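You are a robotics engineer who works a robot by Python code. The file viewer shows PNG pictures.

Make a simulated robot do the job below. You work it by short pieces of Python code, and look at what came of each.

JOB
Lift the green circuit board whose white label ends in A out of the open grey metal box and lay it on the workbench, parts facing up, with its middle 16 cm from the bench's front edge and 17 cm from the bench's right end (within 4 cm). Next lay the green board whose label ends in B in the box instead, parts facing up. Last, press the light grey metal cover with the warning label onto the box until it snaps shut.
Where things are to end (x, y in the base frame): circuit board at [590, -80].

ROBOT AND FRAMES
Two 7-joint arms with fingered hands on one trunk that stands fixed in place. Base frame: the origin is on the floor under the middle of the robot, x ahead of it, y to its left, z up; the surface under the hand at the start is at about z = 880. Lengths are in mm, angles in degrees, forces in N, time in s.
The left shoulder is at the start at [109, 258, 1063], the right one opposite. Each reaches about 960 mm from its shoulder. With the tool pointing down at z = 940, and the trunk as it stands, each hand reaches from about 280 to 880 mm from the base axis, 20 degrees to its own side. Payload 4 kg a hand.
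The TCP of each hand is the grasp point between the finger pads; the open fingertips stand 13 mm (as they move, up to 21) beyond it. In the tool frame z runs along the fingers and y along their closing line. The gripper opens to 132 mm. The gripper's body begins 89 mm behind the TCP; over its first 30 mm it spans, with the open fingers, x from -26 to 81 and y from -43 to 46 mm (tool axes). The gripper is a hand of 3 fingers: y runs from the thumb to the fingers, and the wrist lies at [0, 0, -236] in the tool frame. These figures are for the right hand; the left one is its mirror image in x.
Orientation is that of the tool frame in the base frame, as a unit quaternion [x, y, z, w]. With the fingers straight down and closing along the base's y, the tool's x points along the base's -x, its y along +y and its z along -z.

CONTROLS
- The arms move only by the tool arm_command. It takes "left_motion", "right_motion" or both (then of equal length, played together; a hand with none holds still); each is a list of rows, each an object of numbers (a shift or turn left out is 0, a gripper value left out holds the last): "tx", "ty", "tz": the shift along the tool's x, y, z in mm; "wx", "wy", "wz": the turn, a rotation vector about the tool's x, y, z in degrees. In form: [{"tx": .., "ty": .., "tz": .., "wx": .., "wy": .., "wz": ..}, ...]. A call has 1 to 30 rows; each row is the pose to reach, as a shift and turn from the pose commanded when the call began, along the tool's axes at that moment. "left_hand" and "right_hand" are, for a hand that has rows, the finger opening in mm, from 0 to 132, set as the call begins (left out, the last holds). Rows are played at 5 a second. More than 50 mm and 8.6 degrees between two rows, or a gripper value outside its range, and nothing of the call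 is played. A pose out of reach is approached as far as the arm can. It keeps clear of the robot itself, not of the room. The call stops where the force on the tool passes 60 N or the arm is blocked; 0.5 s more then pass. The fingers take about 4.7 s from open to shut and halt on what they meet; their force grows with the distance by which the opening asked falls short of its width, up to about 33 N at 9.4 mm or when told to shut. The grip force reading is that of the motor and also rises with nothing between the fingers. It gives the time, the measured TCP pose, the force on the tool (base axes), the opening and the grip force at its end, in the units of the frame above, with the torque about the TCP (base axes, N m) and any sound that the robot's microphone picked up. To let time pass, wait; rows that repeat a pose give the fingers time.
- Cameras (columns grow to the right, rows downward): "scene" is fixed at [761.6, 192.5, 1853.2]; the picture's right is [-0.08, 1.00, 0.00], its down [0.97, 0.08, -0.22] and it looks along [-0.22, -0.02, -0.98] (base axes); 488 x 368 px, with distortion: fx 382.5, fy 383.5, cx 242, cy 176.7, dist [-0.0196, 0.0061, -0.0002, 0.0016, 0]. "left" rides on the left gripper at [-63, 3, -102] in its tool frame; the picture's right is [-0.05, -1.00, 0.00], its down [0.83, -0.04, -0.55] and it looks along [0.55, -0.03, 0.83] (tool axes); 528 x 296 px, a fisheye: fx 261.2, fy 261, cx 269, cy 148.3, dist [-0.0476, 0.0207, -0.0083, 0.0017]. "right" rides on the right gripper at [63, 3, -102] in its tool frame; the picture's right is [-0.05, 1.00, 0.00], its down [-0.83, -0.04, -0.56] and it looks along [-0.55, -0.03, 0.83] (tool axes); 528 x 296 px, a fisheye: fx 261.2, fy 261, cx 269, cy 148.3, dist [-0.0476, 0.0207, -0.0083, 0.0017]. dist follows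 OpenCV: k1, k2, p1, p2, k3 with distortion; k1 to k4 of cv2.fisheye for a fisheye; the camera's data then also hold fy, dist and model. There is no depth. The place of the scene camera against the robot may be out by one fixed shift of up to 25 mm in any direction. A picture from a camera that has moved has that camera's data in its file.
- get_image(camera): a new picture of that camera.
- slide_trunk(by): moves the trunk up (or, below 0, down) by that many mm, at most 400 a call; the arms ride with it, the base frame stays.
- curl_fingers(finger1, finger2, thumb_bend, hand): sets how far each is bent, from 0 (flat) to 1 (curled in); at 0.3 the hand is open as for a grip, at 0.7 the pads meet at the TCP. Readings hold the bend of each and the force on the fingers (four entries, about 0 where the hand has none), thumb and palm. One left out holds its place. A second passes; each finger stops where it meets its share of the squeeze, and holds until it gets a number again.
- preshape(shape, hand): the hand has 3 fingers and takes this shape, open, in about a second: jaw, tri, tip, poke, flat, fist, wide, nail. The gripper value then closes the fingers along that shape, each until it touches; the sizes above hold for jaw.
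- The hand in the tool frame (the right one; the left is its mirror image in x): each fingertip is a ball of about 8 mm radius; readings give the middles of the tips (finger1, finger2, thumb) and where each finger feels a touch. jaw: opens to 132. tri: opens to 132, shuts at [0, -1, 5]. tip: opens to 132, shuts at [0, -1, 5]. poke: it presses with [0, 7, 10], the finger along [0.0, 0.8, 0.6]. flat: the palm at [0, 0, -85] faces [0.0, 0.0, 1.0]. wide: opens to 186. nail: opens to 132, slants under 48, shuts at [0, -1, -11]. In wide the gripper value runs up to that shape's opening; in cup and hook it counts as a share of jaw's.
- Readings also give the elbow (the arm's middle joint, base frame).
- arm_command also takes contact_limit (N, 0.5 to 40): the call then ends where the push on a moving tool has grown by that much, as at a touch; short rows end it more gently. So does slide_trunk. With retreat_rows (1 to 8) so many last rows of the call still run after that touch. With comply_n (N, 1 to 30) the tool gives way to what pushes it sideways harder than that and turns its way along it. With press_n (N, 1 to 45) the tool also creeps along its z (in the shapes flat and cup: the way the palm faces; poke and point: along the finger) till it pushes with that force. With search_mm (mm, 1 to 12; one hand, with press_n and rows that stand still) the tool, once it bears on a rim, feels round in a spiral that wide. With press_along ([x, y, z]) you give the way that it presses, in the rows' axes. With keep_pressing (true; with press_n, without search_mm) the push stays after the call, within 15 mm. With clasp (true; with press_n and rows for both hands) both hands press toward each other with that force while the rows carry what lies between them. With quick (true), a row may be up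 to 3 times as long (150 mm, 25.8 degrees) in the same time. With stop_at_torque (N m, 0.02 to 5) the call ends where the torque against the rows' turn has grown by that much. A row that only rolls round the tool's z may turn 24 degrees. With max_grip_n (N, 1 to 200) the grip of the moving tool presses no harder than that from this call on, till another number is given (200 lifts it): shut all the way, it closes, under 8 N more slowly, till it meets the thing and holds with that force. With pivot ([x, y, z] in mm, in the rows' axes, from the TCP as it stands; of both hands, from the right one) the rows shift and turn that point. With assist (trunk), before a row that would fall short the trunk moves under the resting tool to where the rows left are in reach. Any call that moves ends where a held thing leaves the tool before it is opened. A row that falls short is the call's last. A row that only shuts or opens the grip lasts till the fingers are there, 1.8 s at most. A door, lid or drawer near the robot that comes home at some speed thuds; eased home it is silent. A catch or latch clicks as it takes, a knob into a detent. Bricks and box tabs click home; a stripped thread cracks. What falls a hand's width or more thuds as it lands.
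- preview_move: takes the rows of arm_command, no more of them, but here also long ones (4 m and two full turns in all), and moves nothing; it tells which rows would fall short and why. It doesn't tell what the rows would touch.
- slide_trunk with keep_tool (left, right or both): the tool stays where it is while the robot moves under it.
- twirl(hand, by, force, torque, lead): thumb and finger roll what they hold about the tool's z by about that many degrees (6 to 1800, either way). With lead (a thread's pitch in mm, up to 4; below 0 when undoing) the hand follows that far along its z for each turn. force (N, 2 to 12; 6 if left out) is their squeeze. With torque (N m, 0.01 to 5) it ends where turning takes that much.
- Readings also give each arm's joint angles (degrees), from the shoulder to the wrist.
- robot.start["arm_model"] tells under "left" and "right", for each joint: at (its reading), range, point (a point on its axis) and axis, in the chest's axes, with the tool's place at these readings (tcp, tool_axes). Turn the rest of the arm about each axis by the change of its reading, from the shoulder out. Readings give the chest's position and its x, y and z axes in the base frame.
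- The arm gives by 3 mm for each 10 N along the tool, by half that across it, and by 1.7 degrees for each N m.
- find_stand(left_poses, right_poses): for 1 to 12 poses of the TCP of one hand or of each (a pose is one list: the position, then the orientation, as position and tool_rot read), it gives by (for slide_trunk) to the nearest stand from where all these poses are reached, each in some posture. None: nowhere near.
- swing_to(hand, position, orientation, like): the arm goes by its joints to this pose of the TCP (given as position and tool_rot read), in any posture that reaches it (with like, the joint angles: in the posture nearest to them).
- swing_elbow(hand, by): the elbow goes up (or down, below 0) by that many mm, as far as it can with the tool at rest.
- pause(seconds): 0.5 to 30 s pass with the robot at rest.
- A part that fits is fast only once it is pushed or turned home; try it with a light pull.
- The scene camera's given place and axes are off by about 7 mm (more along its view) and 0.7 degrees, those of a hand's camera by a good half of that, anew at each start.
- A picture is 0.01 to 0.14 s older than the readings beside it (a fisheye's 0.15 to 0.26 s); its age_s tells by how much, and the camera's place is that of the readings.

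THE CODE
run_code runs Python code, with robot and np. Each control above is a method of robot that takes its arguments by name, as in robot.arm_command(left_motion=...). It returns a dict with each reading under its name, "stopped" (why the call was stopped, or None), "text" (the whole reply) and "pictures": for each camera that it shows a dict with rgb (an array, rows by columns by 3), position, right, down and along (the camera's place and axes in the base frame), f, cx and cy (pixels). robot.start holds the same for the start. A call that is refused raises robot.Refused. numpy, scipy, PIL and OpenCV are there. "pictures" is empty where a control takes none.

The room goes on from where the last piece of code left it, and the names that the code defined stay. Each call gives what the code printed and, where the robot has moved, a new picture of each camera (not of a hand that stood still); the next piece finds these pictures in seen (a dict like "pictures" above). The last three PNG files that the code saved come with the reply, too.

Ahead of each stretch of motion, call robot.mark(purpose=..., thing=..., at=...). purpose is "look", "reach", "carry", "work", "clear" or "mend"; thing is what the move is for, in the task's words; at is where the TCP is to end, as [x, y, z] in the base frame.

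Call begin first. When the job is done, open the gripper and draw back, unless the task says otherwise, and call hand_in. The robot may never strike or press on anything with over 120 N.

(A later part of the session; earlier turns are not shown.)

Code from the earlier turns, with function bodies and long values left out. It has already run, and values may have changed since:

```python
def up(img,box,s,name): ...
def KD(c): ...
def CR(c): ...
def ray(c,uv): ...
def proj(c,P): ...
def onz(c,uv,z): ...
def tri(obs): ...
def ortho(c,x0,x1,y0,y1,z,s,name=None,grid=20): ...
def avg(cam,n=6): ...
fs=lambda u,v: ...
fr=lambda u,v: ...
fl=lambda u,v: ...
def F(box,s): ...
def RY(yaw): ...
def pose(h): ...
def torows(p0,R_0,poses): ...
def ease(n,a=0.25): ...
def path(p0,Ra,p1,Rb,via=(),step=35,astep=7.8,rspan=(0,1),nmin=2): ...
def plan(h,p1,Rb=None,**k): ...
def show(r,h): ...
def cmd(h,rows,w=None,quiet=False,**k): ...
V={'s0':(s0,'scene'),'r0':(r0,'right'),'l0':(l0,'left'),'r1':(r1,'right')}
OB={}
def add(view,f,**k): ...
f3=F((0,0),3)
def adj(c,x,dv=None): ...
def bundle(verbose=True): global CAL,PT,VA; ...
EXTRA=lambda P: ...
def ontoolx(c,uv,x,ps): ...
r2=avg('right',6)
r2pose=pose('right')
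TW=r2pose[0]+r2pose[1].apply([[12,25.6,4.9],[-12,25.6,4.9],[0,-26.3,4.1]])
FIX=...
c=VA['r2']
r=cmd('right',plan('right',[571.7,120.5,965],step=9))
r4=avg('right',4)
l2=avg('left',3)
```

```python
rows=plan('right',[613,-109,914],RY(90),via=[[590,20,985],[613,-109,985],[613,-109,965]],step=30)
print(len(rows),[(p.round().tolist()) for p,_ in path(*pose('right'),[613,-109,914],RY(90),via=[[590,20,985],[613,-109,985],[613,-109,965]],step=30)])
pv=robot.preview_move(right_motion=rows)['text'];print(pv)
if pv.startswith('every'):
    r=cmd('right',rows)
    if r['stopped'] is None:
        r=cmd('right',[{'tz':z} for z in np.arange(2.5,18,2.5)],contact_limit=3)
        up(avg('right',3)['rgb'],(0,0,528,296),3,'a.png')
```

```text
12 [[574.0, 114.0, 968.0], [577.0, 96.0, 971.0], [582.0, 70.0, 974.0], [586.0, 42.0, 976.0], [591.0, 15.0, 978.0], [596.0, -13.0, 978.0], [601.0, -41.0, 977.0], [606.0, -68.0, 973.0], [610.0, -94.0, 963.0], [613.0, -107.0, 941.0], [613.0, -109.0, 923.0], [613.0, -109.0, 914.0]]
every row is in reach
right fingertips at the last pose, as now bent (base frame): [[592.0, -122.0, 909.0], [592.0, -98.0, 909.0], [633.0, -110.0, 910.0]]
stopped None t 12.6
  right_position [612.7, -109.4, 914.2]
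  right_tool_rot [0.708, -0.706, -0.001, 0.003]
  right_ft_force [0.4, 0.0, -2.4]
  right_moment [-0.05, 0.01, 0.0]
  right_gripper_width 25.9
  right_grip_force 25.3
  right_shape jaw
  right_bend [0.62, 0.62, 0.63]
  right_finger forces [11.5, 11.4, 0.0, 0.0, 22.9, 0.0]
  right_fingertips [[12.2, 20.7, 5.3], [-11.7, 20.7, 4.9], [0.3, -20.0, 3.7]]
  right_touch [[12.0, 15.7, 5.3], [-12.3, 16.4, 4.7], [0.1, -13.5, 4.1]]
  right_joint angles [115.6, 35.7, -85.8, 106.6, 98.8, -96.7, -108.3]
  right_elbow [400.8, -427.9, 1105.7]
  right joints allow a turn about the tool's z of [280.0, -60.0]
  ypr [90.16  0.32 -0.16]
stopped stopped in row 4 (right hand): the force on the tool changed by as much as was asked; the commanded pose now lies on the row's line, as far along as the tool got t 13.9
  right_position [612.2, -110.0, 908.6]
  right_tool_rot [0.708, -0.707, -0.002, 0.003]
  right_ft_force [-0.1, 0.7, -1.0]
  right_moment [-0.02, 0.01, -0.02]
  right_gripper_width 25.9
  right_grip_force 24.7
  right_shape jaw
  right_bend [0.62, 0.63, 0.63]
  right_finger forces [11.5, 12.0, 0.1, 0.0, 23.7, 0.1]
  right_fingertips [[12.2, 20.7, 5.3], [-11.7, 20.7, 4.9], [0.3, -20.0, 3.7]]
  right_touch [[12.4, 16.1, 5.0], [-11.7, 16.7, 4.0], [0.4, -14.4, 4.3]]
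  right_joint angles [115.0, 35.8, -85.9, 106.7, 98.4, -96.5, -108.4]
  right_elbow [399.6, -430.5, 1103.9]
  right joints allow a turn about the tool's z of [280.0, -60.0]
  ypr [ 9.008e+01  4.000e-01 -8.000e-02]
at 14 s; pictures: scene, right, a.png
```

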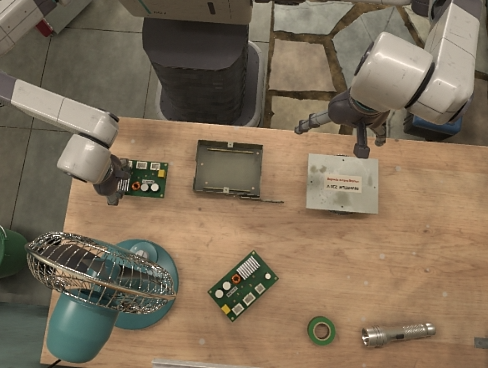

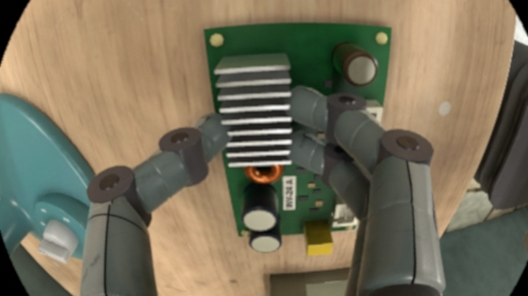

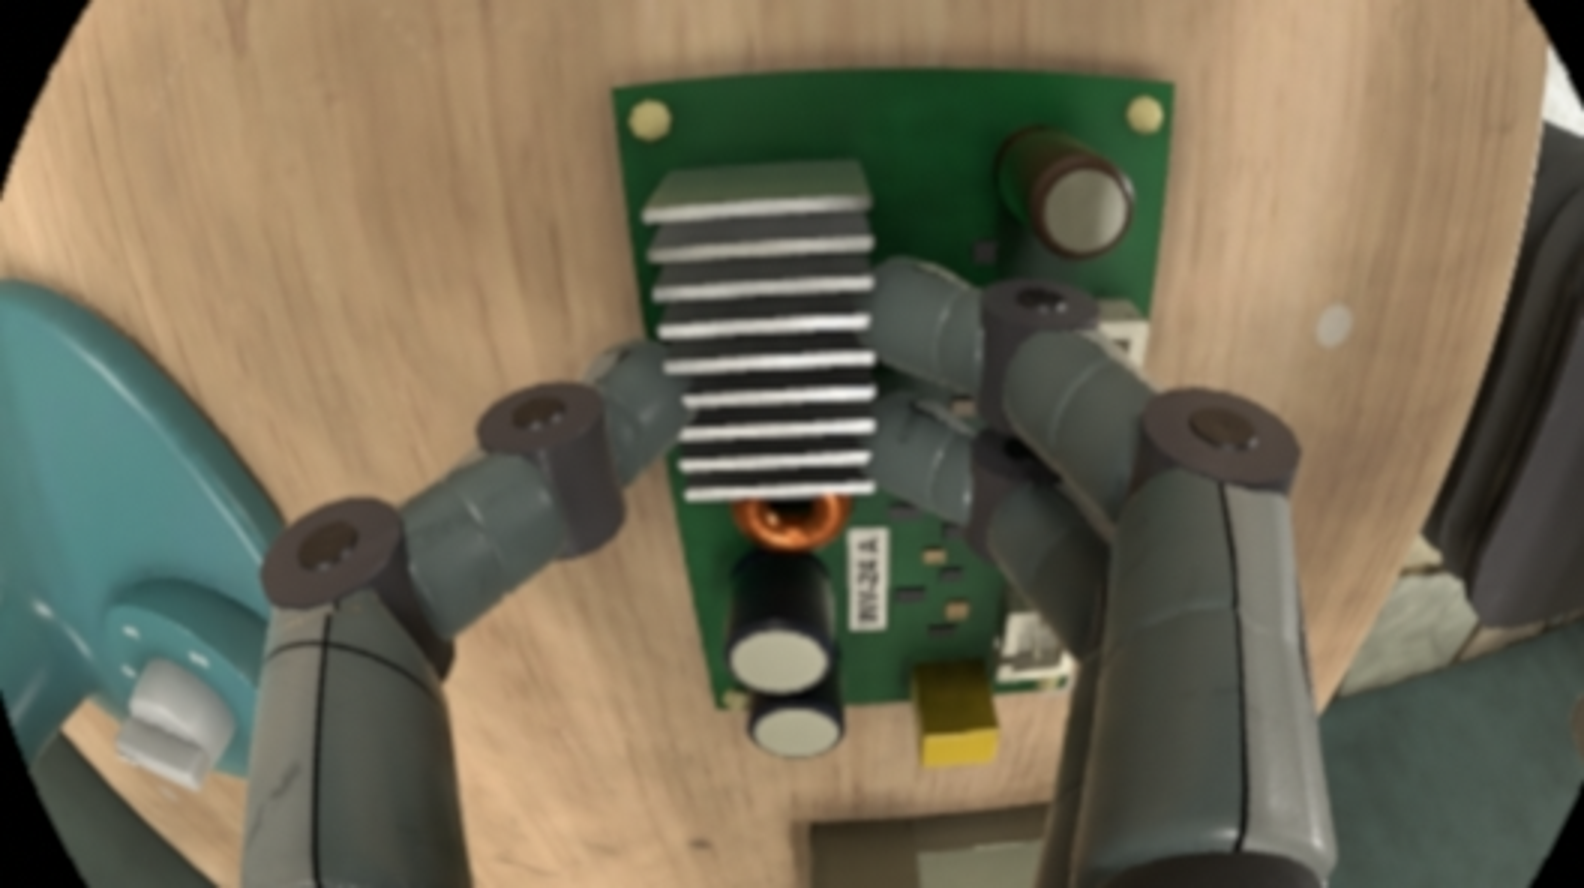

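```python
robot.mark(purpose='clear',thing='green circuit board A',at=[565,-75,1030])
r=cmd('right',[{}],w=46)
r=cmd('right',plan('right',[565,-75,1030],RY(90),via=[[612,-110,1000]],step=28))
r5=avg('right',6); r5pose=pose('right'); s2=avg('scene',6); l2=avg('left',6)
up(r5['rgb'],(0,0,528,296),3,'a.png'); up(l2['rgb'],(320,0,480,110),8,'b.png')
ortho(adj(s2,CAL[0]),400,960,-280,560,893,1.7,'c.png',50)
```

```text
stopped None t 15.1
  right_position [612.2, -110.1, 909.0]
  right_tool_rot [0.708, -0.707, -0.001, 0.004]
  right_ft_force [-0.1, 0.4, -0.4]
  right_mean force [0.01, 0.11, -0.16]
  right_moment [0.04, -0.02, 0.0]
  right_gripper_width 45.1
  right_grip_force 0.0
  right_shape jaw
  right_bend [0.56, 0.56, 0.56]
  right_finger forces [0.0, 0.1, 0.0, 0.0, 0.0, 0.1]
  right_fingertips [[11.6, 29.7, 5.3], [-11.9, 29.9, 5.4], [0.6, -32.1, 4.0]]
  right_joint angles [115.1, 35.8, -85.9, 106.7, 98.4, -96.5, -108.4]
  right_elbow [399.6, -430.5, 1103.9]
  right joints allow a turn about the tool's z of [280.0, -60.0]
  ypr [90.08  0.4  -0.24]
stopped None t 17.6
  right_position [565.1, -75.3, 1029.7]
  right_tool_rot [-0.707, 0.707, 0.001, 0.002]
  right_ft_force [0.6, -0.2, -0.4]
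  right_moment [0.04, -0.01, 0.01]
  right_gripper_width 45.4
  right_grip_force 0.1
  right_shape jaw
  right_bend [0.56, 0.56, 0.56]
  right_finger forces [0.0, 0.0, 0.0, 0.0, 0.0, 0.0]
  right_fingertips [[12.1, 31.3, 5.1], [-11.6, 30.8, 5.1], [0.6, -32.1, 4.0]]
  right_joint angles [129.1, 31.9, -82.0, 106.3, 113.0, -102.4, -101.7]
  right_elbow [392.6, -413.3, 1174.7]
  right joints allow a turn about the tool's z of [290.0, -70.0]
  ypr [ 9.0e+01 -8.0e-02  2.4e-01]
at 18 s; pictures: scene, right, a.png, b.png, c.png
```

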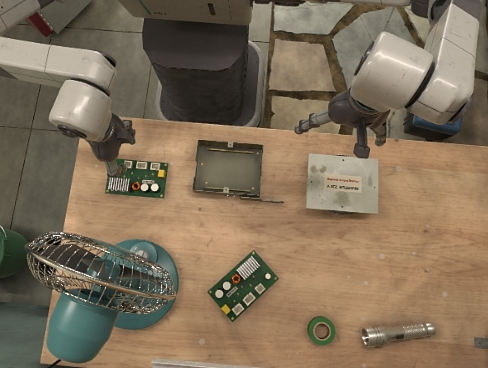

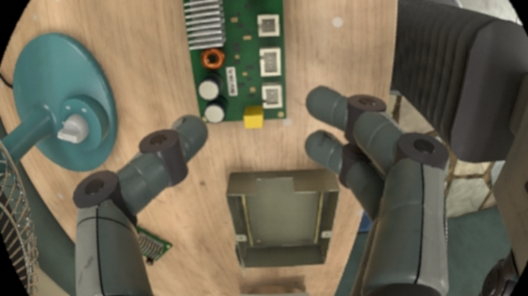

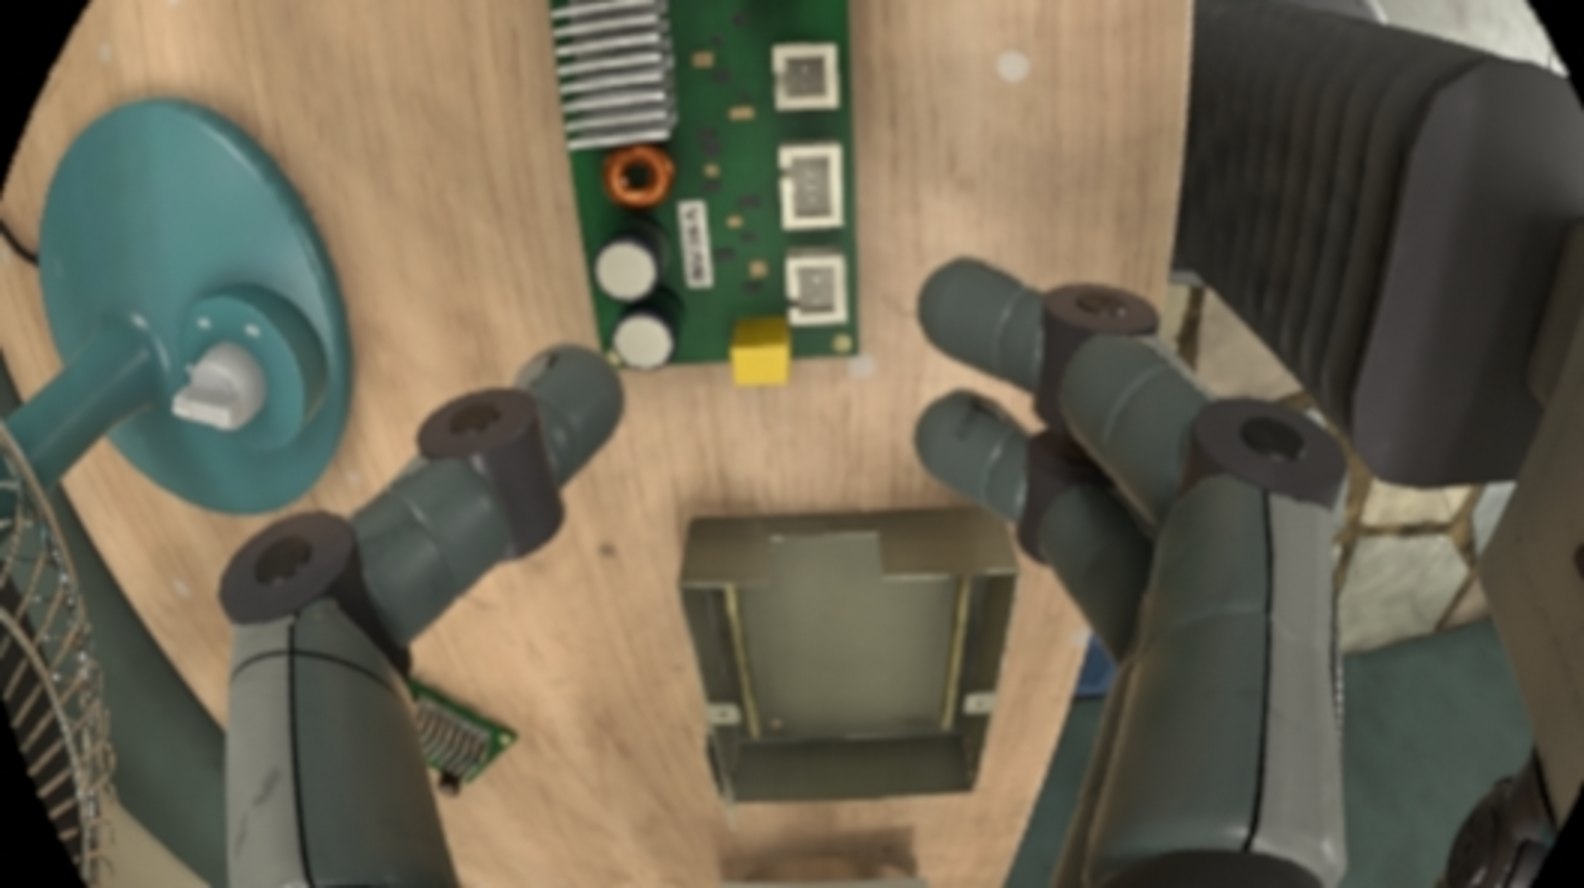

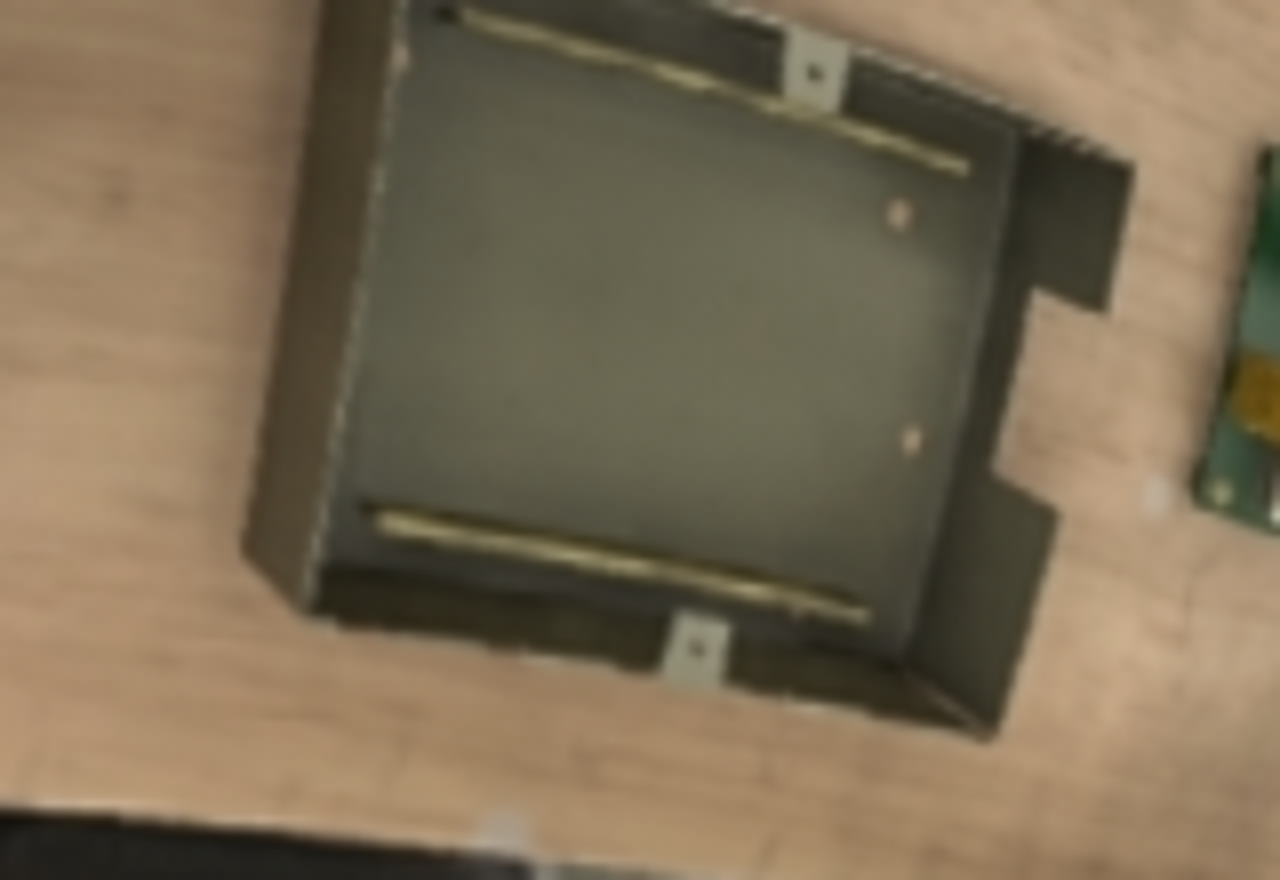

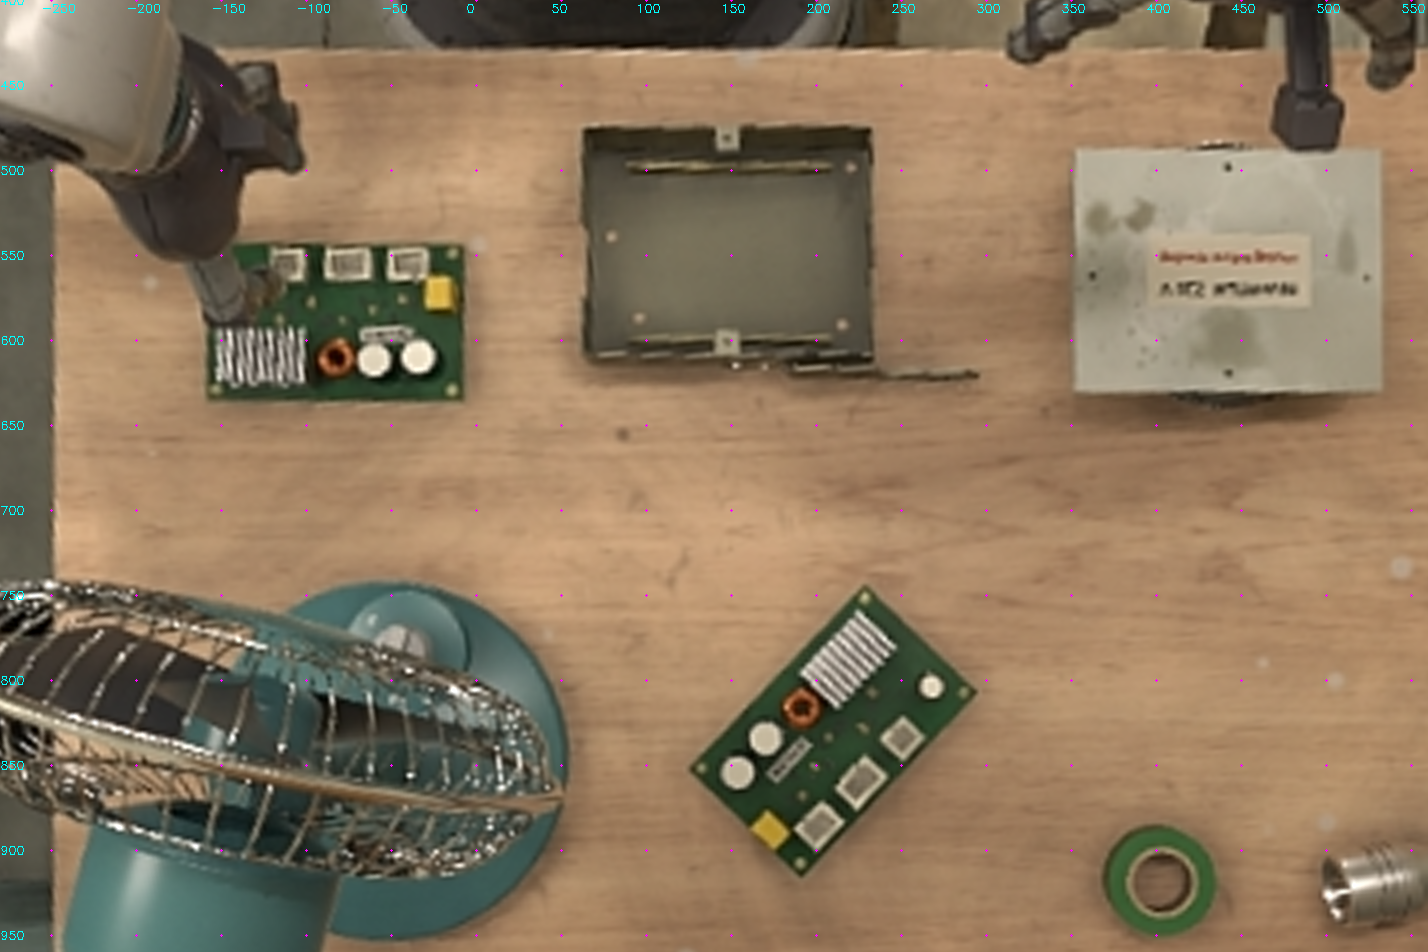

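```python
robot.mark(purpose='reach',thing='green circuit board B (by its heat sink)',at=[793,214,910])
rows=plan('left',[793,214,960],RY(-43.7),via=[[770,245,1110]],step=38)
pv=robot.preview_move(left_motion=rows)['text'];print(len(rows),pv)
if pv.startswith('every'):
    r=cmd('left',rows,w=46)
    l3=avg('left',6); l3pose=pose('left'); l3tips=np.array(r['left_fingertips']); up(l3['rgb'],(0,0,528,296),3,'a.png')
    up(s2['rgb'],(200,243,285,328),12,'b.png')
```

```text
13 every row is in reach
left fingertips at the last pose, as now bent (base frame): [[851.0, 257.0, 959.0], [834.0, 273.0, 958.0], [739.0, 158.0, 959.0]]
stopped None t 20.6
  left_position [793.6, 211.8, 961.2]
  left_tool_rot [0.374, 0.927, 0.0, 0.003]
  left_ft_force [0.0, 0.1, 0.1]
  left_moment [0.06, 0.04, 0.02]
  left_gripper_width 45.1
  left_grip_force 0.0
  left_shape jaw
  left_bend [0.56, 0.56, 0.56]
  left_finger forces [0.1, 0.0, 0.0, 0.0, 0.1, 0.1]
  left_fingertips [[-11.8, 30.7, 4.2], [11.8, 31.1, 5.1], [0.4, -31.6, 4.4]]
  left_joint angles [125.2, 16.1, -113.7, 30.3, -65.6, 95.0, -122.0]
  left_elbow [434.0, 322.6, 1152.4]
  left joints allow a turn about the tool's z of [50.0, -300.0]
  ypr [-43.94  -0.32  -0.13]
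at 21 s; pictures: scene, left, a.png, b.png
```

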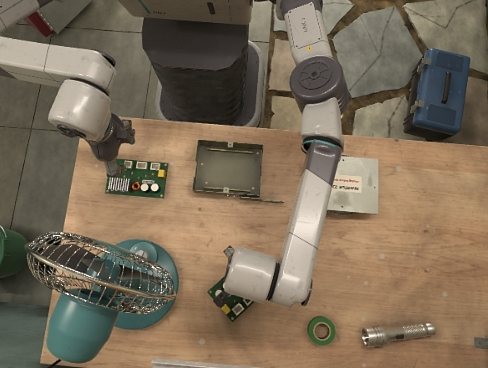

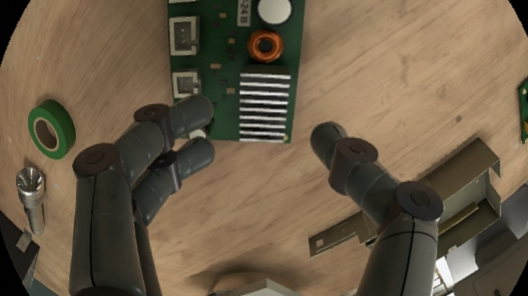

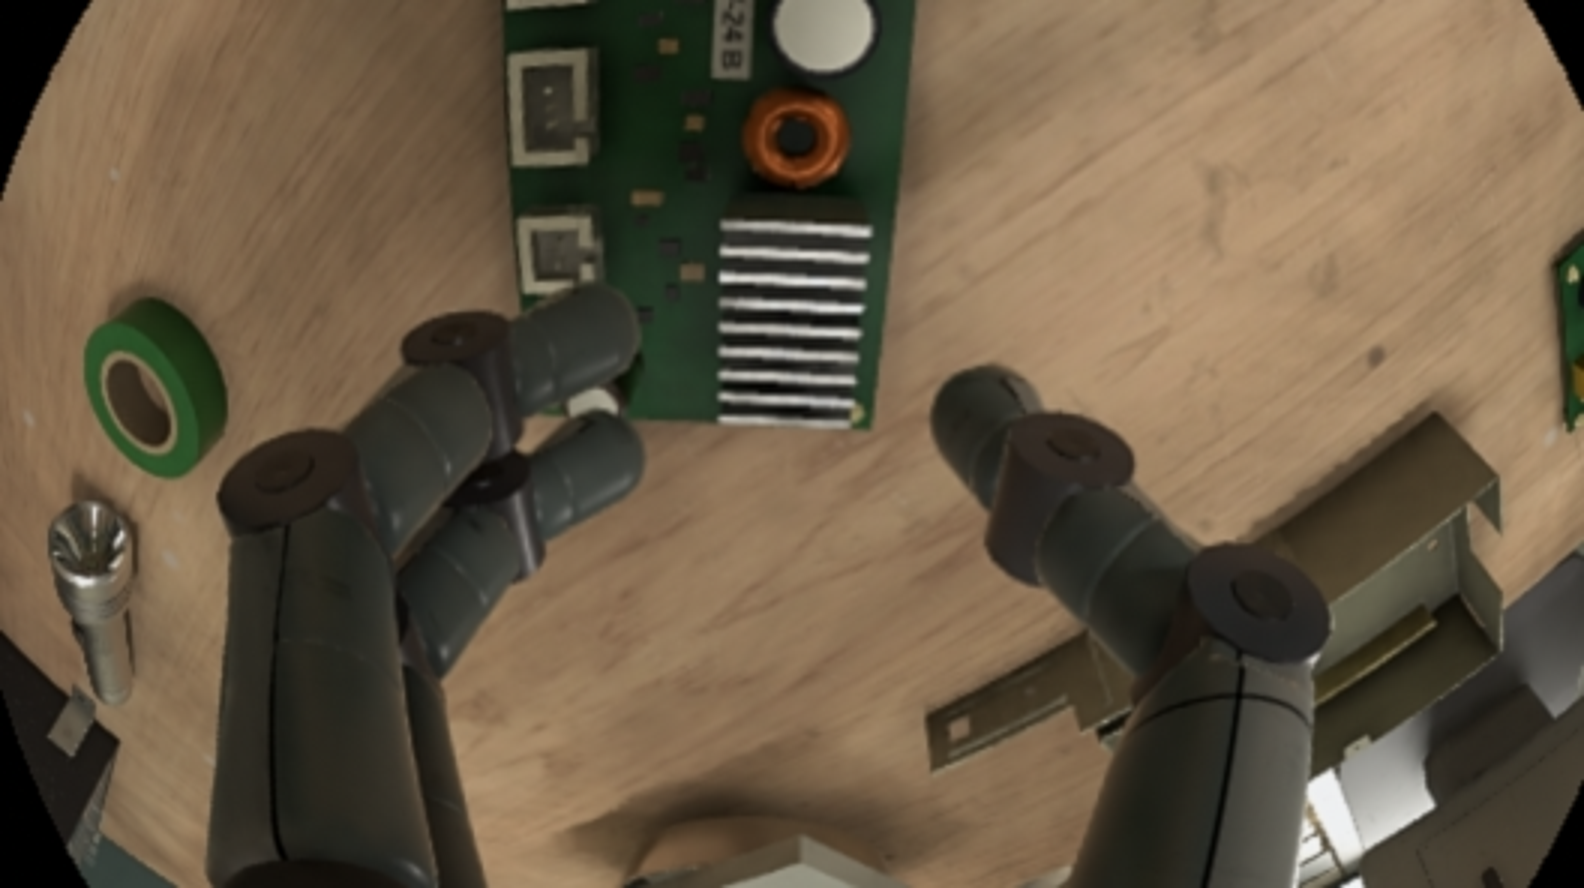

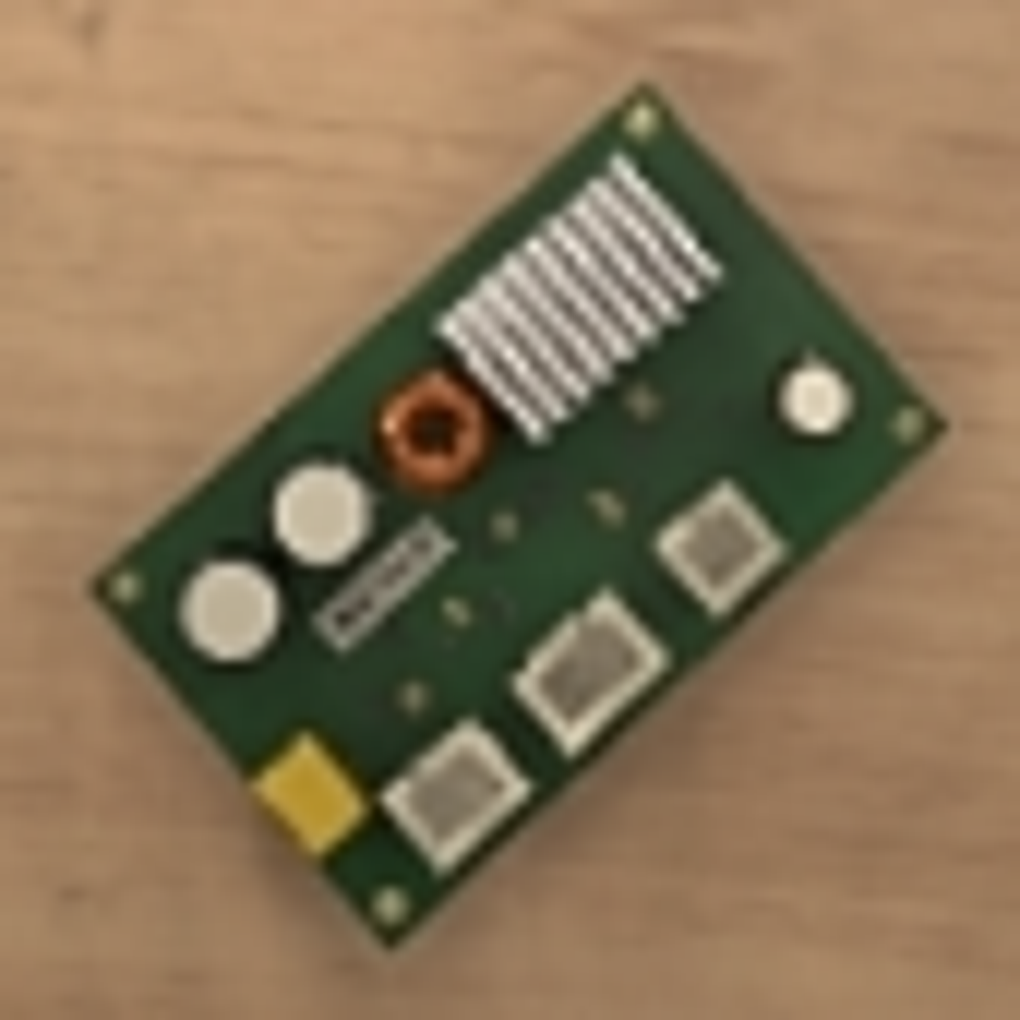

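```python
V['l3']=(l3,'left'); V['r5']=(r5,'right')
fB=F((200,243),12)
add('s0',fB,Bcoil=(434,432),Bcap1=(321,514),Bcap2=(230,610),Byel=(309,795),BhFR=(642,119),BhNR=(907,423),BhFL=(124,586),BhNL=(389,905),Bconn2=(590,673),Bconn1=(721,549),BskFR=(616,156),BskNR=(721,275),BskNL=(546,441),BskFL=(438,320),Bs1=(642,402),Bs2=(607,508),Bs3=(503,524),Bs4=(457,610))
add('l3',f3,Bcoil=(797,137),Bcap1=(824,25),BhFR=(856,413),Bconn2=(549,110),Bconn1=(552,255),BskFR=(851,424),BskNR=(719,418),BskNL=(720,226),BskFL=(872,232),Bs1=(692,272),Bs2=(647,198),Bs3=(694,122),Bs4=(668,46),knot=(1376,356),cornerFR=(1499,476),cornerNR=(1502,649))
add('r1',f3,BhFL=(92,388)); add('r2',f3,BhFL=(21,425),Bcoil=(125,561)); add('r1',f3,Bcoil=(189,512))
add('r5',f3,knot=(607,549),cornerFR=(681,585),cornerNR=(1017,571),cornerNL=(973,790),tabfar=(723,713),tabnear=(980,704),BhNR=(508,739),spot1=(353,478))
add('l0',F((320,0),8),cornerFR=(1134,163))
TW=l3pose[0]+l3pose[1].apply([[-12,30.9,4.8],[12,30.9,4.8],[0,-31.6,4.1]])
FIX+=[('l3',TW[0],np.array(f3(592,333)),1.0),('l3',TW[1],np.array(f3(599,457)),1.0),('l3',TW[2],np.array(f3(983,415)),1.0)]
EXTRA=lambda P:[(P['cornerNR'][2]-P[k][2])/.4 for k in('cornerNL','cornerFR','cornerFL')]+[(P['hNR'][2]-P[k][2])/.3 for k in('hNL','hFR','hFL')]+[(P['knot'][2]-880)/4]+[(P['BhNR'][2]-P[k][2])/.3 for k in('BhFR','BhFL')]
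bundle()
Q=np.array([PT[k] for k in('BskFR','BskNR','BskNL','BskFL')]);cen=Q.mean(0);d=(Q[2]+Q[3]-Q[0]-Q[1]);d/=np.linalg.norm(d)
d2=PT['BhFL']-PT['BhFR']
print(cen,np.degrees(np.arctan2(d[1],d[0])),np.degrees(np.arctan2(d2[1],d2[0])),cen+7.5*d)
```

```text
[[ 6.32 11.44  5.28 -0.35  0.2   0.02]
 [ 5.09  2.34  0.68 -0.56  0.28  0.22]
 [ 2.47  0.07 -0.11 -0.26  0.28  0.08]] cost 228.00483381171503
tabnear [491.2 149.7 925.6] sd [0.4 0.6 0.9] {'s0': 0.1, 'r0': 0.3, 'l0': 0.2, 'r5': 0.4}
smallcap [526.7  91.  915. ] sd [0.3 0.4 0.9] {'s0': 0.1, 'r0': 0.3, 'l0': 0.3, 'r1': 0.2, 'r2': 0.3}
cap1 [575.1 178.4 914.8] sd [0.3 0.5 0.8] {'s0': 0.3, 'r0': 0.2, 'l0': 0.1, 'r1': 0.1, 'r2': 0.1}
cap2 [573.1 203.4 915.4] sd [0.3 0.5 0.8] {'s0': 0.1, 'r0': 0.1, 'l0': 0.1, 'r1': 0.3, 'r2': 0.2}
yellow [536.1 214.4 915.6] sd [0.4 0.5 0.8] {'s0': 0.2, 'r0': 0.2, 'l0': 0.2, 'r1': 0.4, 'r2': 0.3}
coil [570.6 151.8 900.7] sd [0.3 0.5 0.9] {'s0': 0.1, 'r0': 0.4, 'l0': 0.4, 'r1': 0.2, 'r2': 0.2}
conn2 [516.9 159.7 901.8] sd [0.4 0.6 1. ] {'s0': 0.2, 'r0': 0.1, 'l0': 0.1}
cornerNR [485.1  67.4 925.1] sd [0.3 0.4 0.7] {'s0': 0.5, 'r0': 0.3, 'l0': 0.4, 'r1': 0.3, 'r2': 0.4, 'l3': 0.2, 'r5': 0.5}
cornerNL [485.9 231.2 925.1] sd [0.4 0.6 0.8] {'s0': 0.1, 'r0': 0.2, 'l0': 0.3, 'r1': 0.0, 'r5': 0.3}
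label [556.  179.2 892.6] sd [0.3 0.5 0.9] {'s0': 0.2, 'r0': 0.3, 'l0': 0.2, 'r1': 0.1, 'r2': 0.1}
tabfar [606.6 148.5 925.4] sd [0.3 0.5 0.8] {'r1': 0.0, 's0': 0.3, 'l0': 0.3, 'r5': 0.2}
cornerFR [612.3  67.6 924.6] sd [0.3 0.4 0.7] {'r1': 0.4, 'r0': 0.3, 'r2': 0.9, 'l3': 0.6, 'r5': 0.4, 'l0': 0.4}
cornerFL [612.7 232.2 925.2] sd [0.6 0.9 0.8] {'r1': 0.8, 'r2': 0.6}
hFR [588.5  79.8 894.6] sd [0.3 0.4 1. ] {'r1': 0.2, 's0': 0.3, 'r2': 0.1}
hNR [509.1  79.9 894.6] sd [0.4 0.4 0.9] {'r1': 0.2, 's0': 0.3, 'l0': 0.6, 'r2': 0.3}
hFL [589.4 218.  894.6] sd [0.4 0.7 0.9] {'r1': 0.4, 's0': 0.3, 'r2': 0.3}
hNL [508.7 218.6 894.6] sd [0.4 0.7 0.9] {'r1': 0.2, 's0': 0.0, 'r0': 0.4, 'r2': 0.4}
knot [653.8  85.2 882.5] sd [0.4 0.4 0.7] {'r1': 0.3, 's0': 0.2, 'r0': 0.2, 'r2': 0.2, 'l3': 0.5, 'r5': 0.1}
skNR [556.7  89.3 916.7] sd [0.3 0.4 1. ] {'r1': 0.3, 'r0': 0.4, 'l0': 0.2, 'r2': 0.2}
skFR [586.8  89.4 916.7] sd [0.3 0.4 1. ] {'r1': 0.2, 'r0': 0.5, 'l0': 0.3, 'r2': 0.4}
skNL [556.5 136.2 915.6] sd [0.3 0.5 0.9] {'r1': 0.2, 'l0': 0.3, 'r2': 0.2}
skFL [587.4 136.2 915.7] sd [0.3 0.5 0.9] {'r1': 0.3, 'l0': 0.3, 'r2': 0.2}
spot1 [771.2  41.  882.6] sd [1.1 0.5 1.2] {'r1': 0.2, 'r2': 0.3, 'r5': 0.4}
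railFR [599.   89.1 896.3] sd [0.7 0.7 2.4] {'r2': 0.5, 'r1': 1.0, 'r0': 0.1}
railFL [600.1 209.4 896.3] sd [0.9 3.1 3.2] {'r2': 0.1, 'r1': 0.1}
railNR [498.2  89.3 896.4] sd [0.4 0.4 1.1] {'r2': 0.2, 'r1': 0.2, 'r0': 0.3}
Bcoil [816.  190.9 895.7] sd [0.4 0.5 1. ] {'s0': 0.2, 'l3': 0.1, 'r2': 0.1, 'r1': 0.1}
Bcap1 [832.1 170.  912.5] sd [0.5 0.5 7.6] {'s0': 0.3, 'l3': 0.1}
BhFR [750.9 227.6 889.5] sd [0.6 0.6 1.2] {'s0': 0.3, 'l3': 0.1}
BhNR [803.1 285.8 889.5] sd [2.8 1.1 1.2] {'s0': 1.4, 'r5': 19.1}
BhFL [852.3 132.4 889.8] sd [1.2 0.7 1.1] {'s0': 0.7, 'r1': 0.3, 'r2': 0.5}
Bconn2 [858.7 226.1 895. ] sd [0.7 1.1 3.2] {'s0': 0.3, 'l3': 0.1}
Bconn1 [834.3 250.3 896.9] sd [0.5 1.2 2.3] {'s0': 0.4, 'l3': 0.1}
BskFR [759.2 223.7 908.9] sd [0.9 0.7 1.8] {'s0': 0.3, 'l3': 0.1}
BskNR [780.5 246.  908.5] sd [0.8 0.9 1.8] {'s0': 0.1, 'l3': 0.0}
BskNL [814.3 213.1 909.9] sd [0.6 0.9 3. ] {'s0': 0.3, 'l3': 0.1}
BskFL [793.5 190.3 911.9] sd [0.8 0.6 2.6] {'s0': 0.0, 'l3': 0.0}
Bs1 [806.7 232.6 887.7] sd [0.6 1.  2.6] {'s0': 0.0, 'l3': 0.0}
Bs2 [827.6 227.  888.6] sd [0.5 1.1 3.1] {'s0': 0.2, 'l3': 0.0}
Bs3 [833.1 206.7 887.2] sd [0.5 1.  4.3] {'s0': 0.1, 'l3': 0.0}
Bs4 [850.4 198.7 886.8] sd [0.6 1.1 5.8] {'s0': 0.1, 'l3': 0.0}
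[786.87505591 218.25341473 909.78998915] -44.21148533331358 -43.19126938247346 [792.2449647  213.02931181 910.14045774]
at 21 s; pictures: none, as the robot has not moved
```

```python
OB['BhFR']['r5']=OB['BhNR'].pop('r5')
EXTRA=lambda P:[(P['cornerNR'][2]-P[k][2])/.4 for k in('cornerNL','cornerFR','cornerFL')]+[(P['hNR'][2]-P[k][2])/.3 for k in('hNL','hFR','hFL')]+[(P['knot'][2]-880)/4]+[(P['BhFR'][2]-P['BhFL'][2])/.3]+[(P[k][2]-P['BhFR'][2]-21.6)/.4 for k in('BskFR','BskNR','BskNL','BskFL')]
bundle(False)
Q=np.array([PT[k] for k in('BskFR','BskNR','BskNL','BskFL')]);cen=Q.mean(0);d=(Q[2]+Q[3]-Q[0]-Q[1]);d/=np.linalg.norm(d)
g=cen+7.5*d; print(g,PT['BhFR']); g[2]=908.5
assert np.linalg.norm(g[:2]-[792.2,213])<2
r=cmd('left',plan('left',g,RY(-43.8),step=12))
if r['stopped'] is None and max(r['left_finger forces'])<2 and np.linalg.norm(np.array(r['left_position'])-g)<3:
    r=cmd('left',[{}],w=0,max_grip_n=28)
l4=avg('left',4); l4pose=pose('left'); up(l4['rgb'],(0,0,528,296),3,'a.png')
```

```text
[[ 3.64 13.17  4.22 -0.26  0.37  0.12]
 [ 5.    2.56  1.04 -0.44  0.3   0.3 ]
 [ 2.98  0.03 -0.84 -0.29  0.08  0.03]] cost 77.28502147622531
[792.88994268 212.54394852 911.23822411] [750.87844652 227.92172545 889.65277822]
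stopped None t 22.9
  left_position [790.8, 212.7, 911.8]
  left_tool_rot [0.374, 0.928, 0.001, -0.003]
  left_ft_force [-0.5, -0.2, -1.1]
  left_moment [0.0, -0.03, -0.01]
  left_gripper_width 45.1
  left_grip_force 0.0
  left_shape jaw
  left_bend [0.56, 0.56, 0.56]
  left_finger forces [0.1, 0.0, 0.0, 0.0, 0.0, 0.0]
  left_fingertips [[-11.8, 30.7, 4.2], [11.8, 31.1, 5.1], [0.4, -31.6, 4.4]]
  left_joint angles [123.8, 17.9, -117.9, 35.6, -63.1, 89.9, -120.1]
  left_elbow [431.7, 337.4, 1141.9]
  left joints allow a turn about the tool's z of [50.0, -290.0]
  ypr [-43.9    0.28   0.23]
at 23 s; pictures: scene, left, a.png
```

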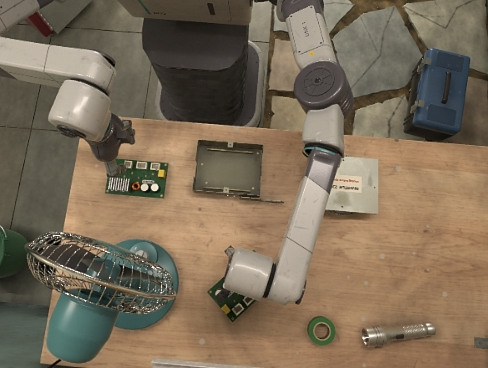

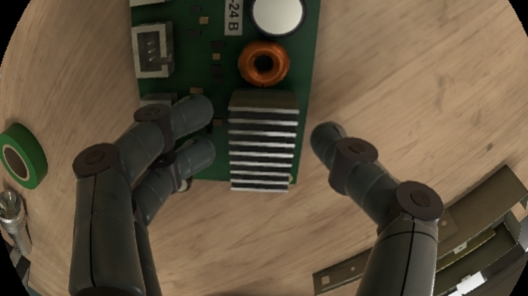

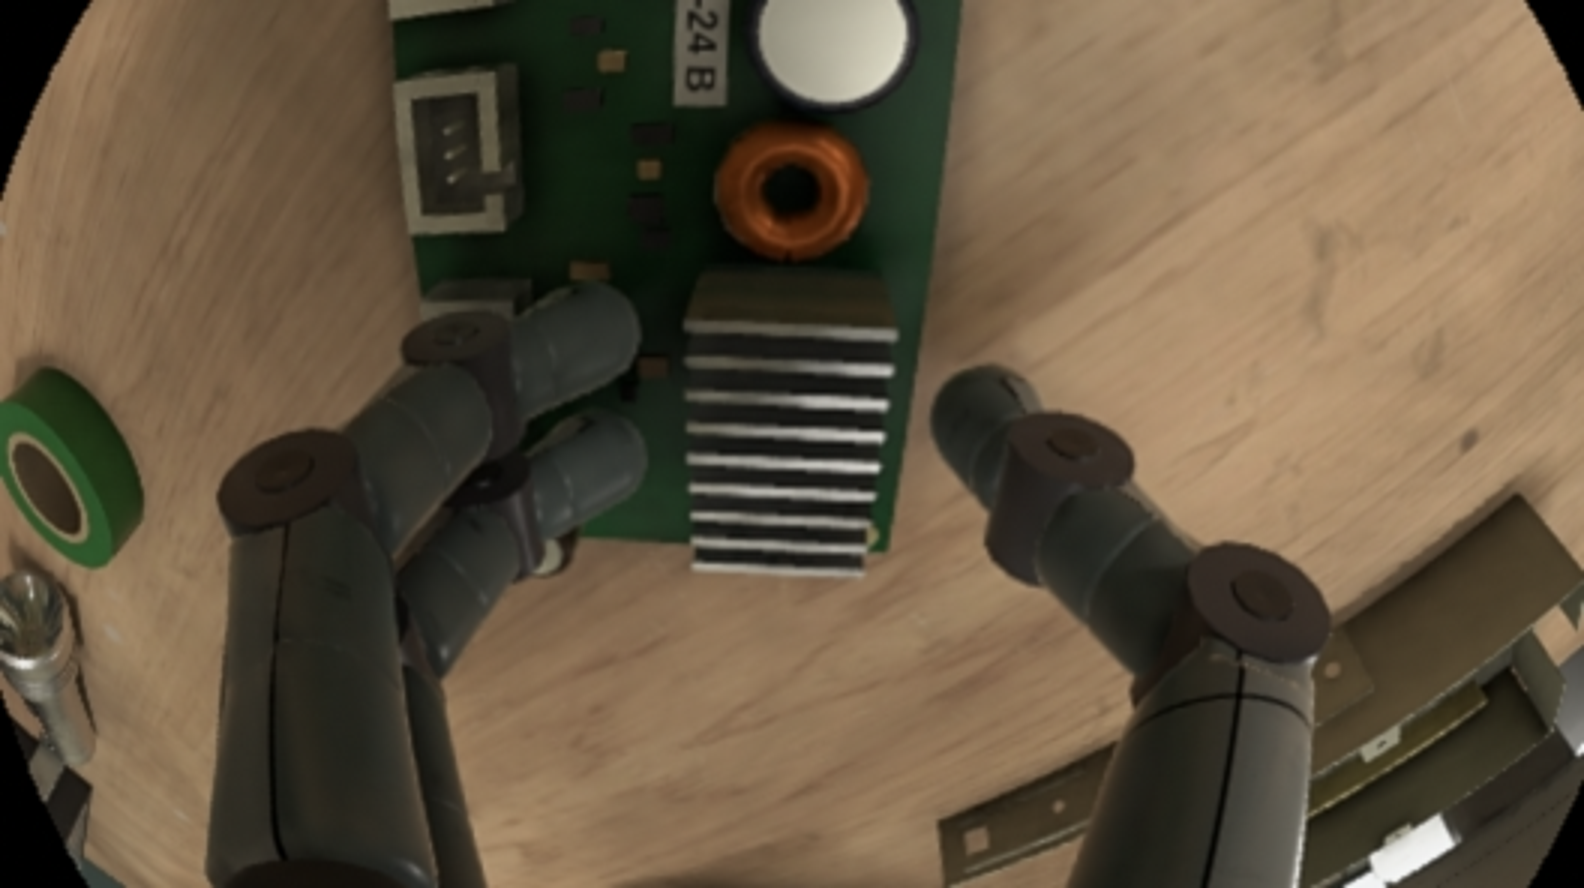

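```python
V['l4']=(l4,'left')
add('l4',f3,Bcoil=(791,191),Bcap1=(833,32),Bconn2=(452,153),BskFR=(864,573),BskNR=(692,568),BskNL=(684,326),BskFL=(898,335),Bs1=(651,367),Bs2=(590,271),Bs3=(649,169),Bs4=(612,61),knot=(1469,439),tabfar=(1382,744))
bundle(False)
Q=np.array([PT[k] for k in('BskFR','BskNR','BskNL','BskFL')]);cen=Q.mean(0);d=(Q[2]+Q[3]-Q[0]-Q[1]);d/=np.linalg.norm(d)
g=cen+7*d; print(Q,g,np.degrees(np.arctan2(d[1],d[0])),PT['tabfar']); g[2]-=3.5
assert np.linalg.norm(g-[792.2,213,908])<3
r=cmd('left',plan('left',g,step=3),w=36)
r=cmd('left',[{}],w=0,max_grip_n=28)
l5=avg('left',4); l5pose=pose('left'); up(l5['rgb'],(0,0,528,296),3,'a.png')
```

```text
[[ 3.55 14.98  5.31 -0.16  0.37  0.12]
 [ 5.06  2.65  0.99 -0.46  0.29  0.24]
 [ 2.5  -1.33  0.2  -0.41  0.24 -0.02]] cost 96.44221852570355
[[760.37375921 222.7117273  911.8867234 ]
 [781.15471364 244.6232298  912.03904841]
 [814.40460091 212.41975878 911.90472863]
 [793.44424917 190.31868865 911.99328902]] [792.3588198  212.63420382 911.95384887] -44.24559291182089 [606.72099601 149.14151633 924.6003844 ]
stopped None t 23.8
  left_position [791.2, 213.1, 908.8]
  left_tool_rot [0.374, 0.928, 0.001, -0.004]
  left_ft_force [0.2, 0.2, 0.0]
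  left_moment [0.0, 0.02, -0.01]
  left_gripper_width 33.4
  left_grip_force 0.0
  left_shape jaw
  left_bend [0.61, 0.61, 0.6]
  left_finger forces [0.0, 0.1, 0.0, 0.0, 0.1, 0.1]
  left_fingertips [[-11.7, 24.7, 5.0], [12.4, 24.2, 3.9], [-0.4, -23.8, 2.8]]
  left_joint angles [123.5, 17.9, -117.9, 35.6, -63.1, 89.7, -120.1]
  left_elbow [433.8, 336.5, 1137.2]
  left joints allow a turn about the tool's z of [50.0, -290.0]
  ypr [-43.9    0.38   0.28]
stopped None t 25.0
  left_position [791.2, 213.0, 908.6]
  left_tool_rot [0.374, 0.928, 0.001, -0.004]
  left_ft_force [0.4, 0.6, 1.0]
  left_mean force [-0.3, -0.02, -0.08]
  left_moment [0.01, -0.03, -0.02]
  left_gripper_width 27.2
  left_grip_force 27.6
  left_shape jaw
  left_bend [0.63, 0.63, 0.62]
  left_finger forces [12.8, 12.7, 0.0, 0.0, 25.6, 0.0]
  left_fingertips [[-12.5, 20.4, 5.2], [11.8, 21.2, 5.0], [0.4, -20.9, 2.4]]
  left_touch [[-11.8, 15.7, 5.2], [11.8, 15.4, 3.7], [0.2, -13.4, 3.4]]
  left_joint angles [123.5, 17.9, -117.9, 35.7, -63.1, 89.6, -120.0]
  left_elbow [433.8, 336.5, 1137.2]
  left joints allow a turn about the tool's z of [50.0, -290.0]
  ypr [-43.9    0.38   0.28]
at 25 s; pictures: scene, left, a.png
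```

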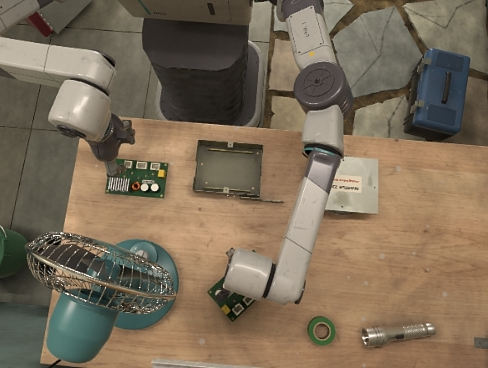

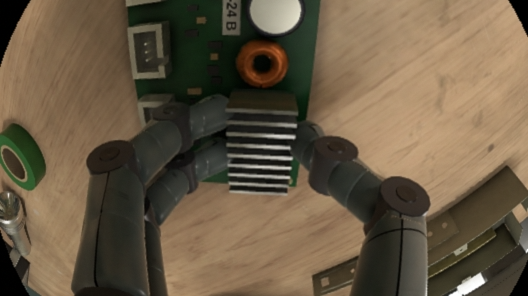

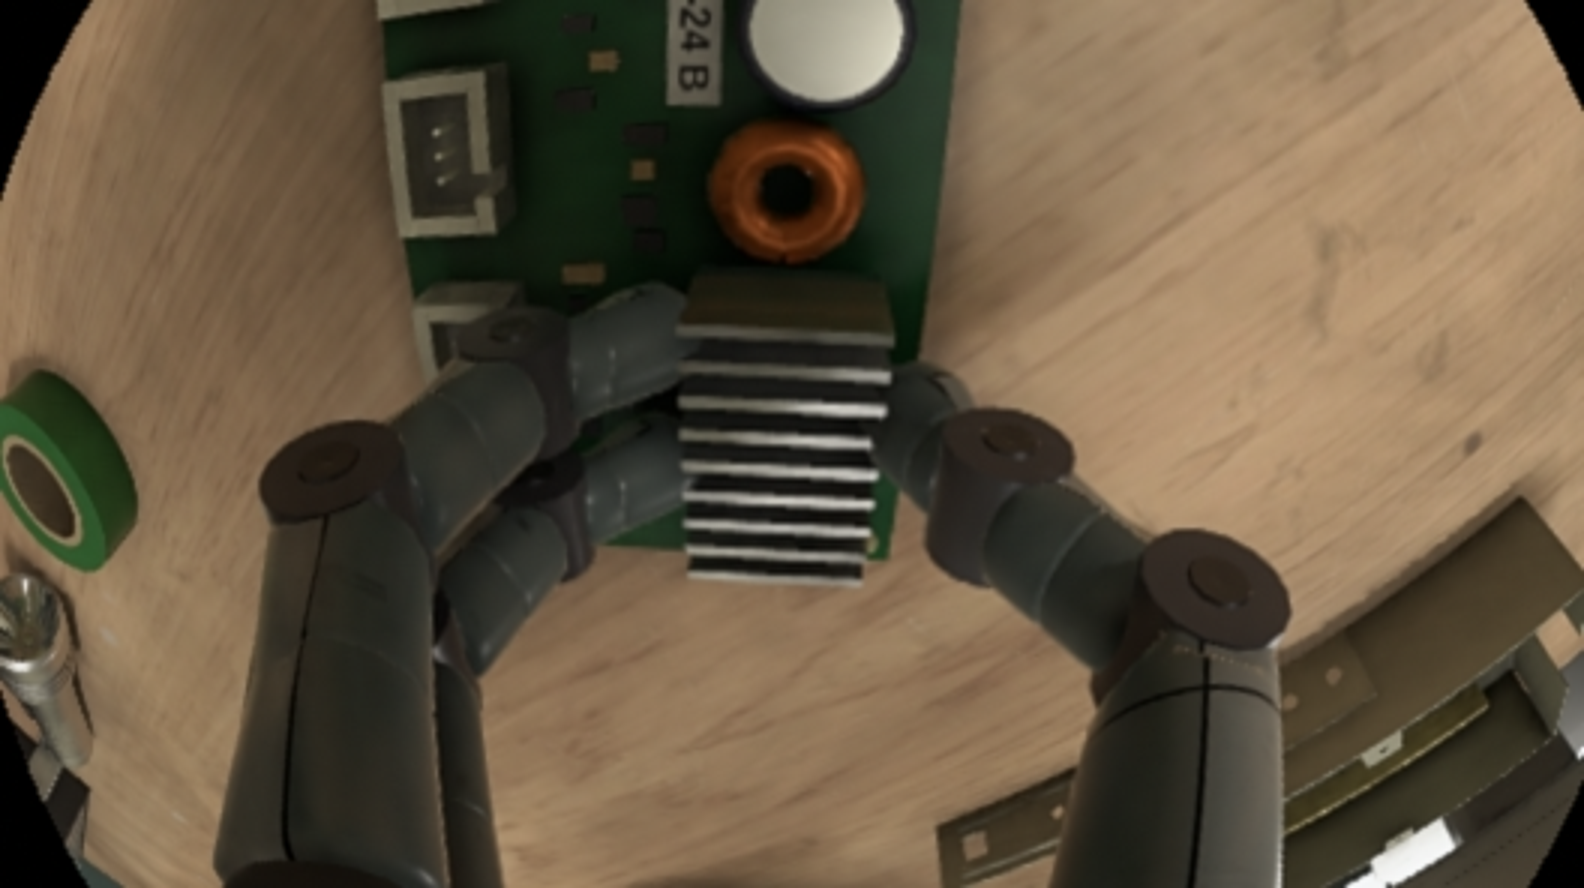

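```python
robot.mark(purpose='carry',thing='green circuit board B',at=[571.5,120.5,912])
rows=plan('left',[571.5,120.5,958],RY(90.2),via=[[791,213,1010],[680,170,985],[575,122,995]],step=26,rspan=(0.07,0.95),astep=8.3)
pv=robot.preview_move(left_motion=rows)['text'];print(len(rows),pv)
if pv.startswith('every'):
    r=cmd('left',rows)
    l6=avg('left',5); l6pose=pose('left'); up(l6['rgb'],(0,0,528,296),3,'a.png')
    r6=avg('right',6); up(r6['rgb'],(205,160,365,296),8,'b.png')
```

```text
23 every row is in reach
left fingertips at the last pose, as now bent (base frame): [[551.0, 131.0, 951.0], [551.0, 107.0, 951.0], [592.0, 119.0, 953.0]]
stopped None t 30.8
  left_position [572.3, 119.6, 957.3]
  left_tool_rot [0.71, -0.704, 0.001, 0.0]
  left_ft_force [-0.2, 0.1, -0.3]
  left_moment [-0.05, -0.02, 0.03]
  left_gripper_width 27.0
  left_grip_force 28.0
  left_shape jaw
  left_bend [0.63, 0.63, 0.62]
  left_finger forces [12.6, 12.8, 0.1, 0.1, 25.4, 0.1]
  left_fingertips [[-12.5, 20.4, 5.2], [11.8, 21.2, 5.0], [0.4, -20.9, 2.4]]
  left_touch [[-11.7, 15.7, 5.4], [10.6, 15.7, 4.7], [-0.3, -14.6, 3.2]]
  left_joint angles [147.1, 33.4, -122.6, 94.3, -58.4, 80.4, 49.3]
  left_elbow [352.5, 420.6, 1238.5]
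  left joints allow a turn about the tool's z of [220.0, -130.0]
  ypr [ 9.049e+01 -8.000e-02 -8.000e-02]
at 31 s; pictures: scene, left, a.png, b.png
```

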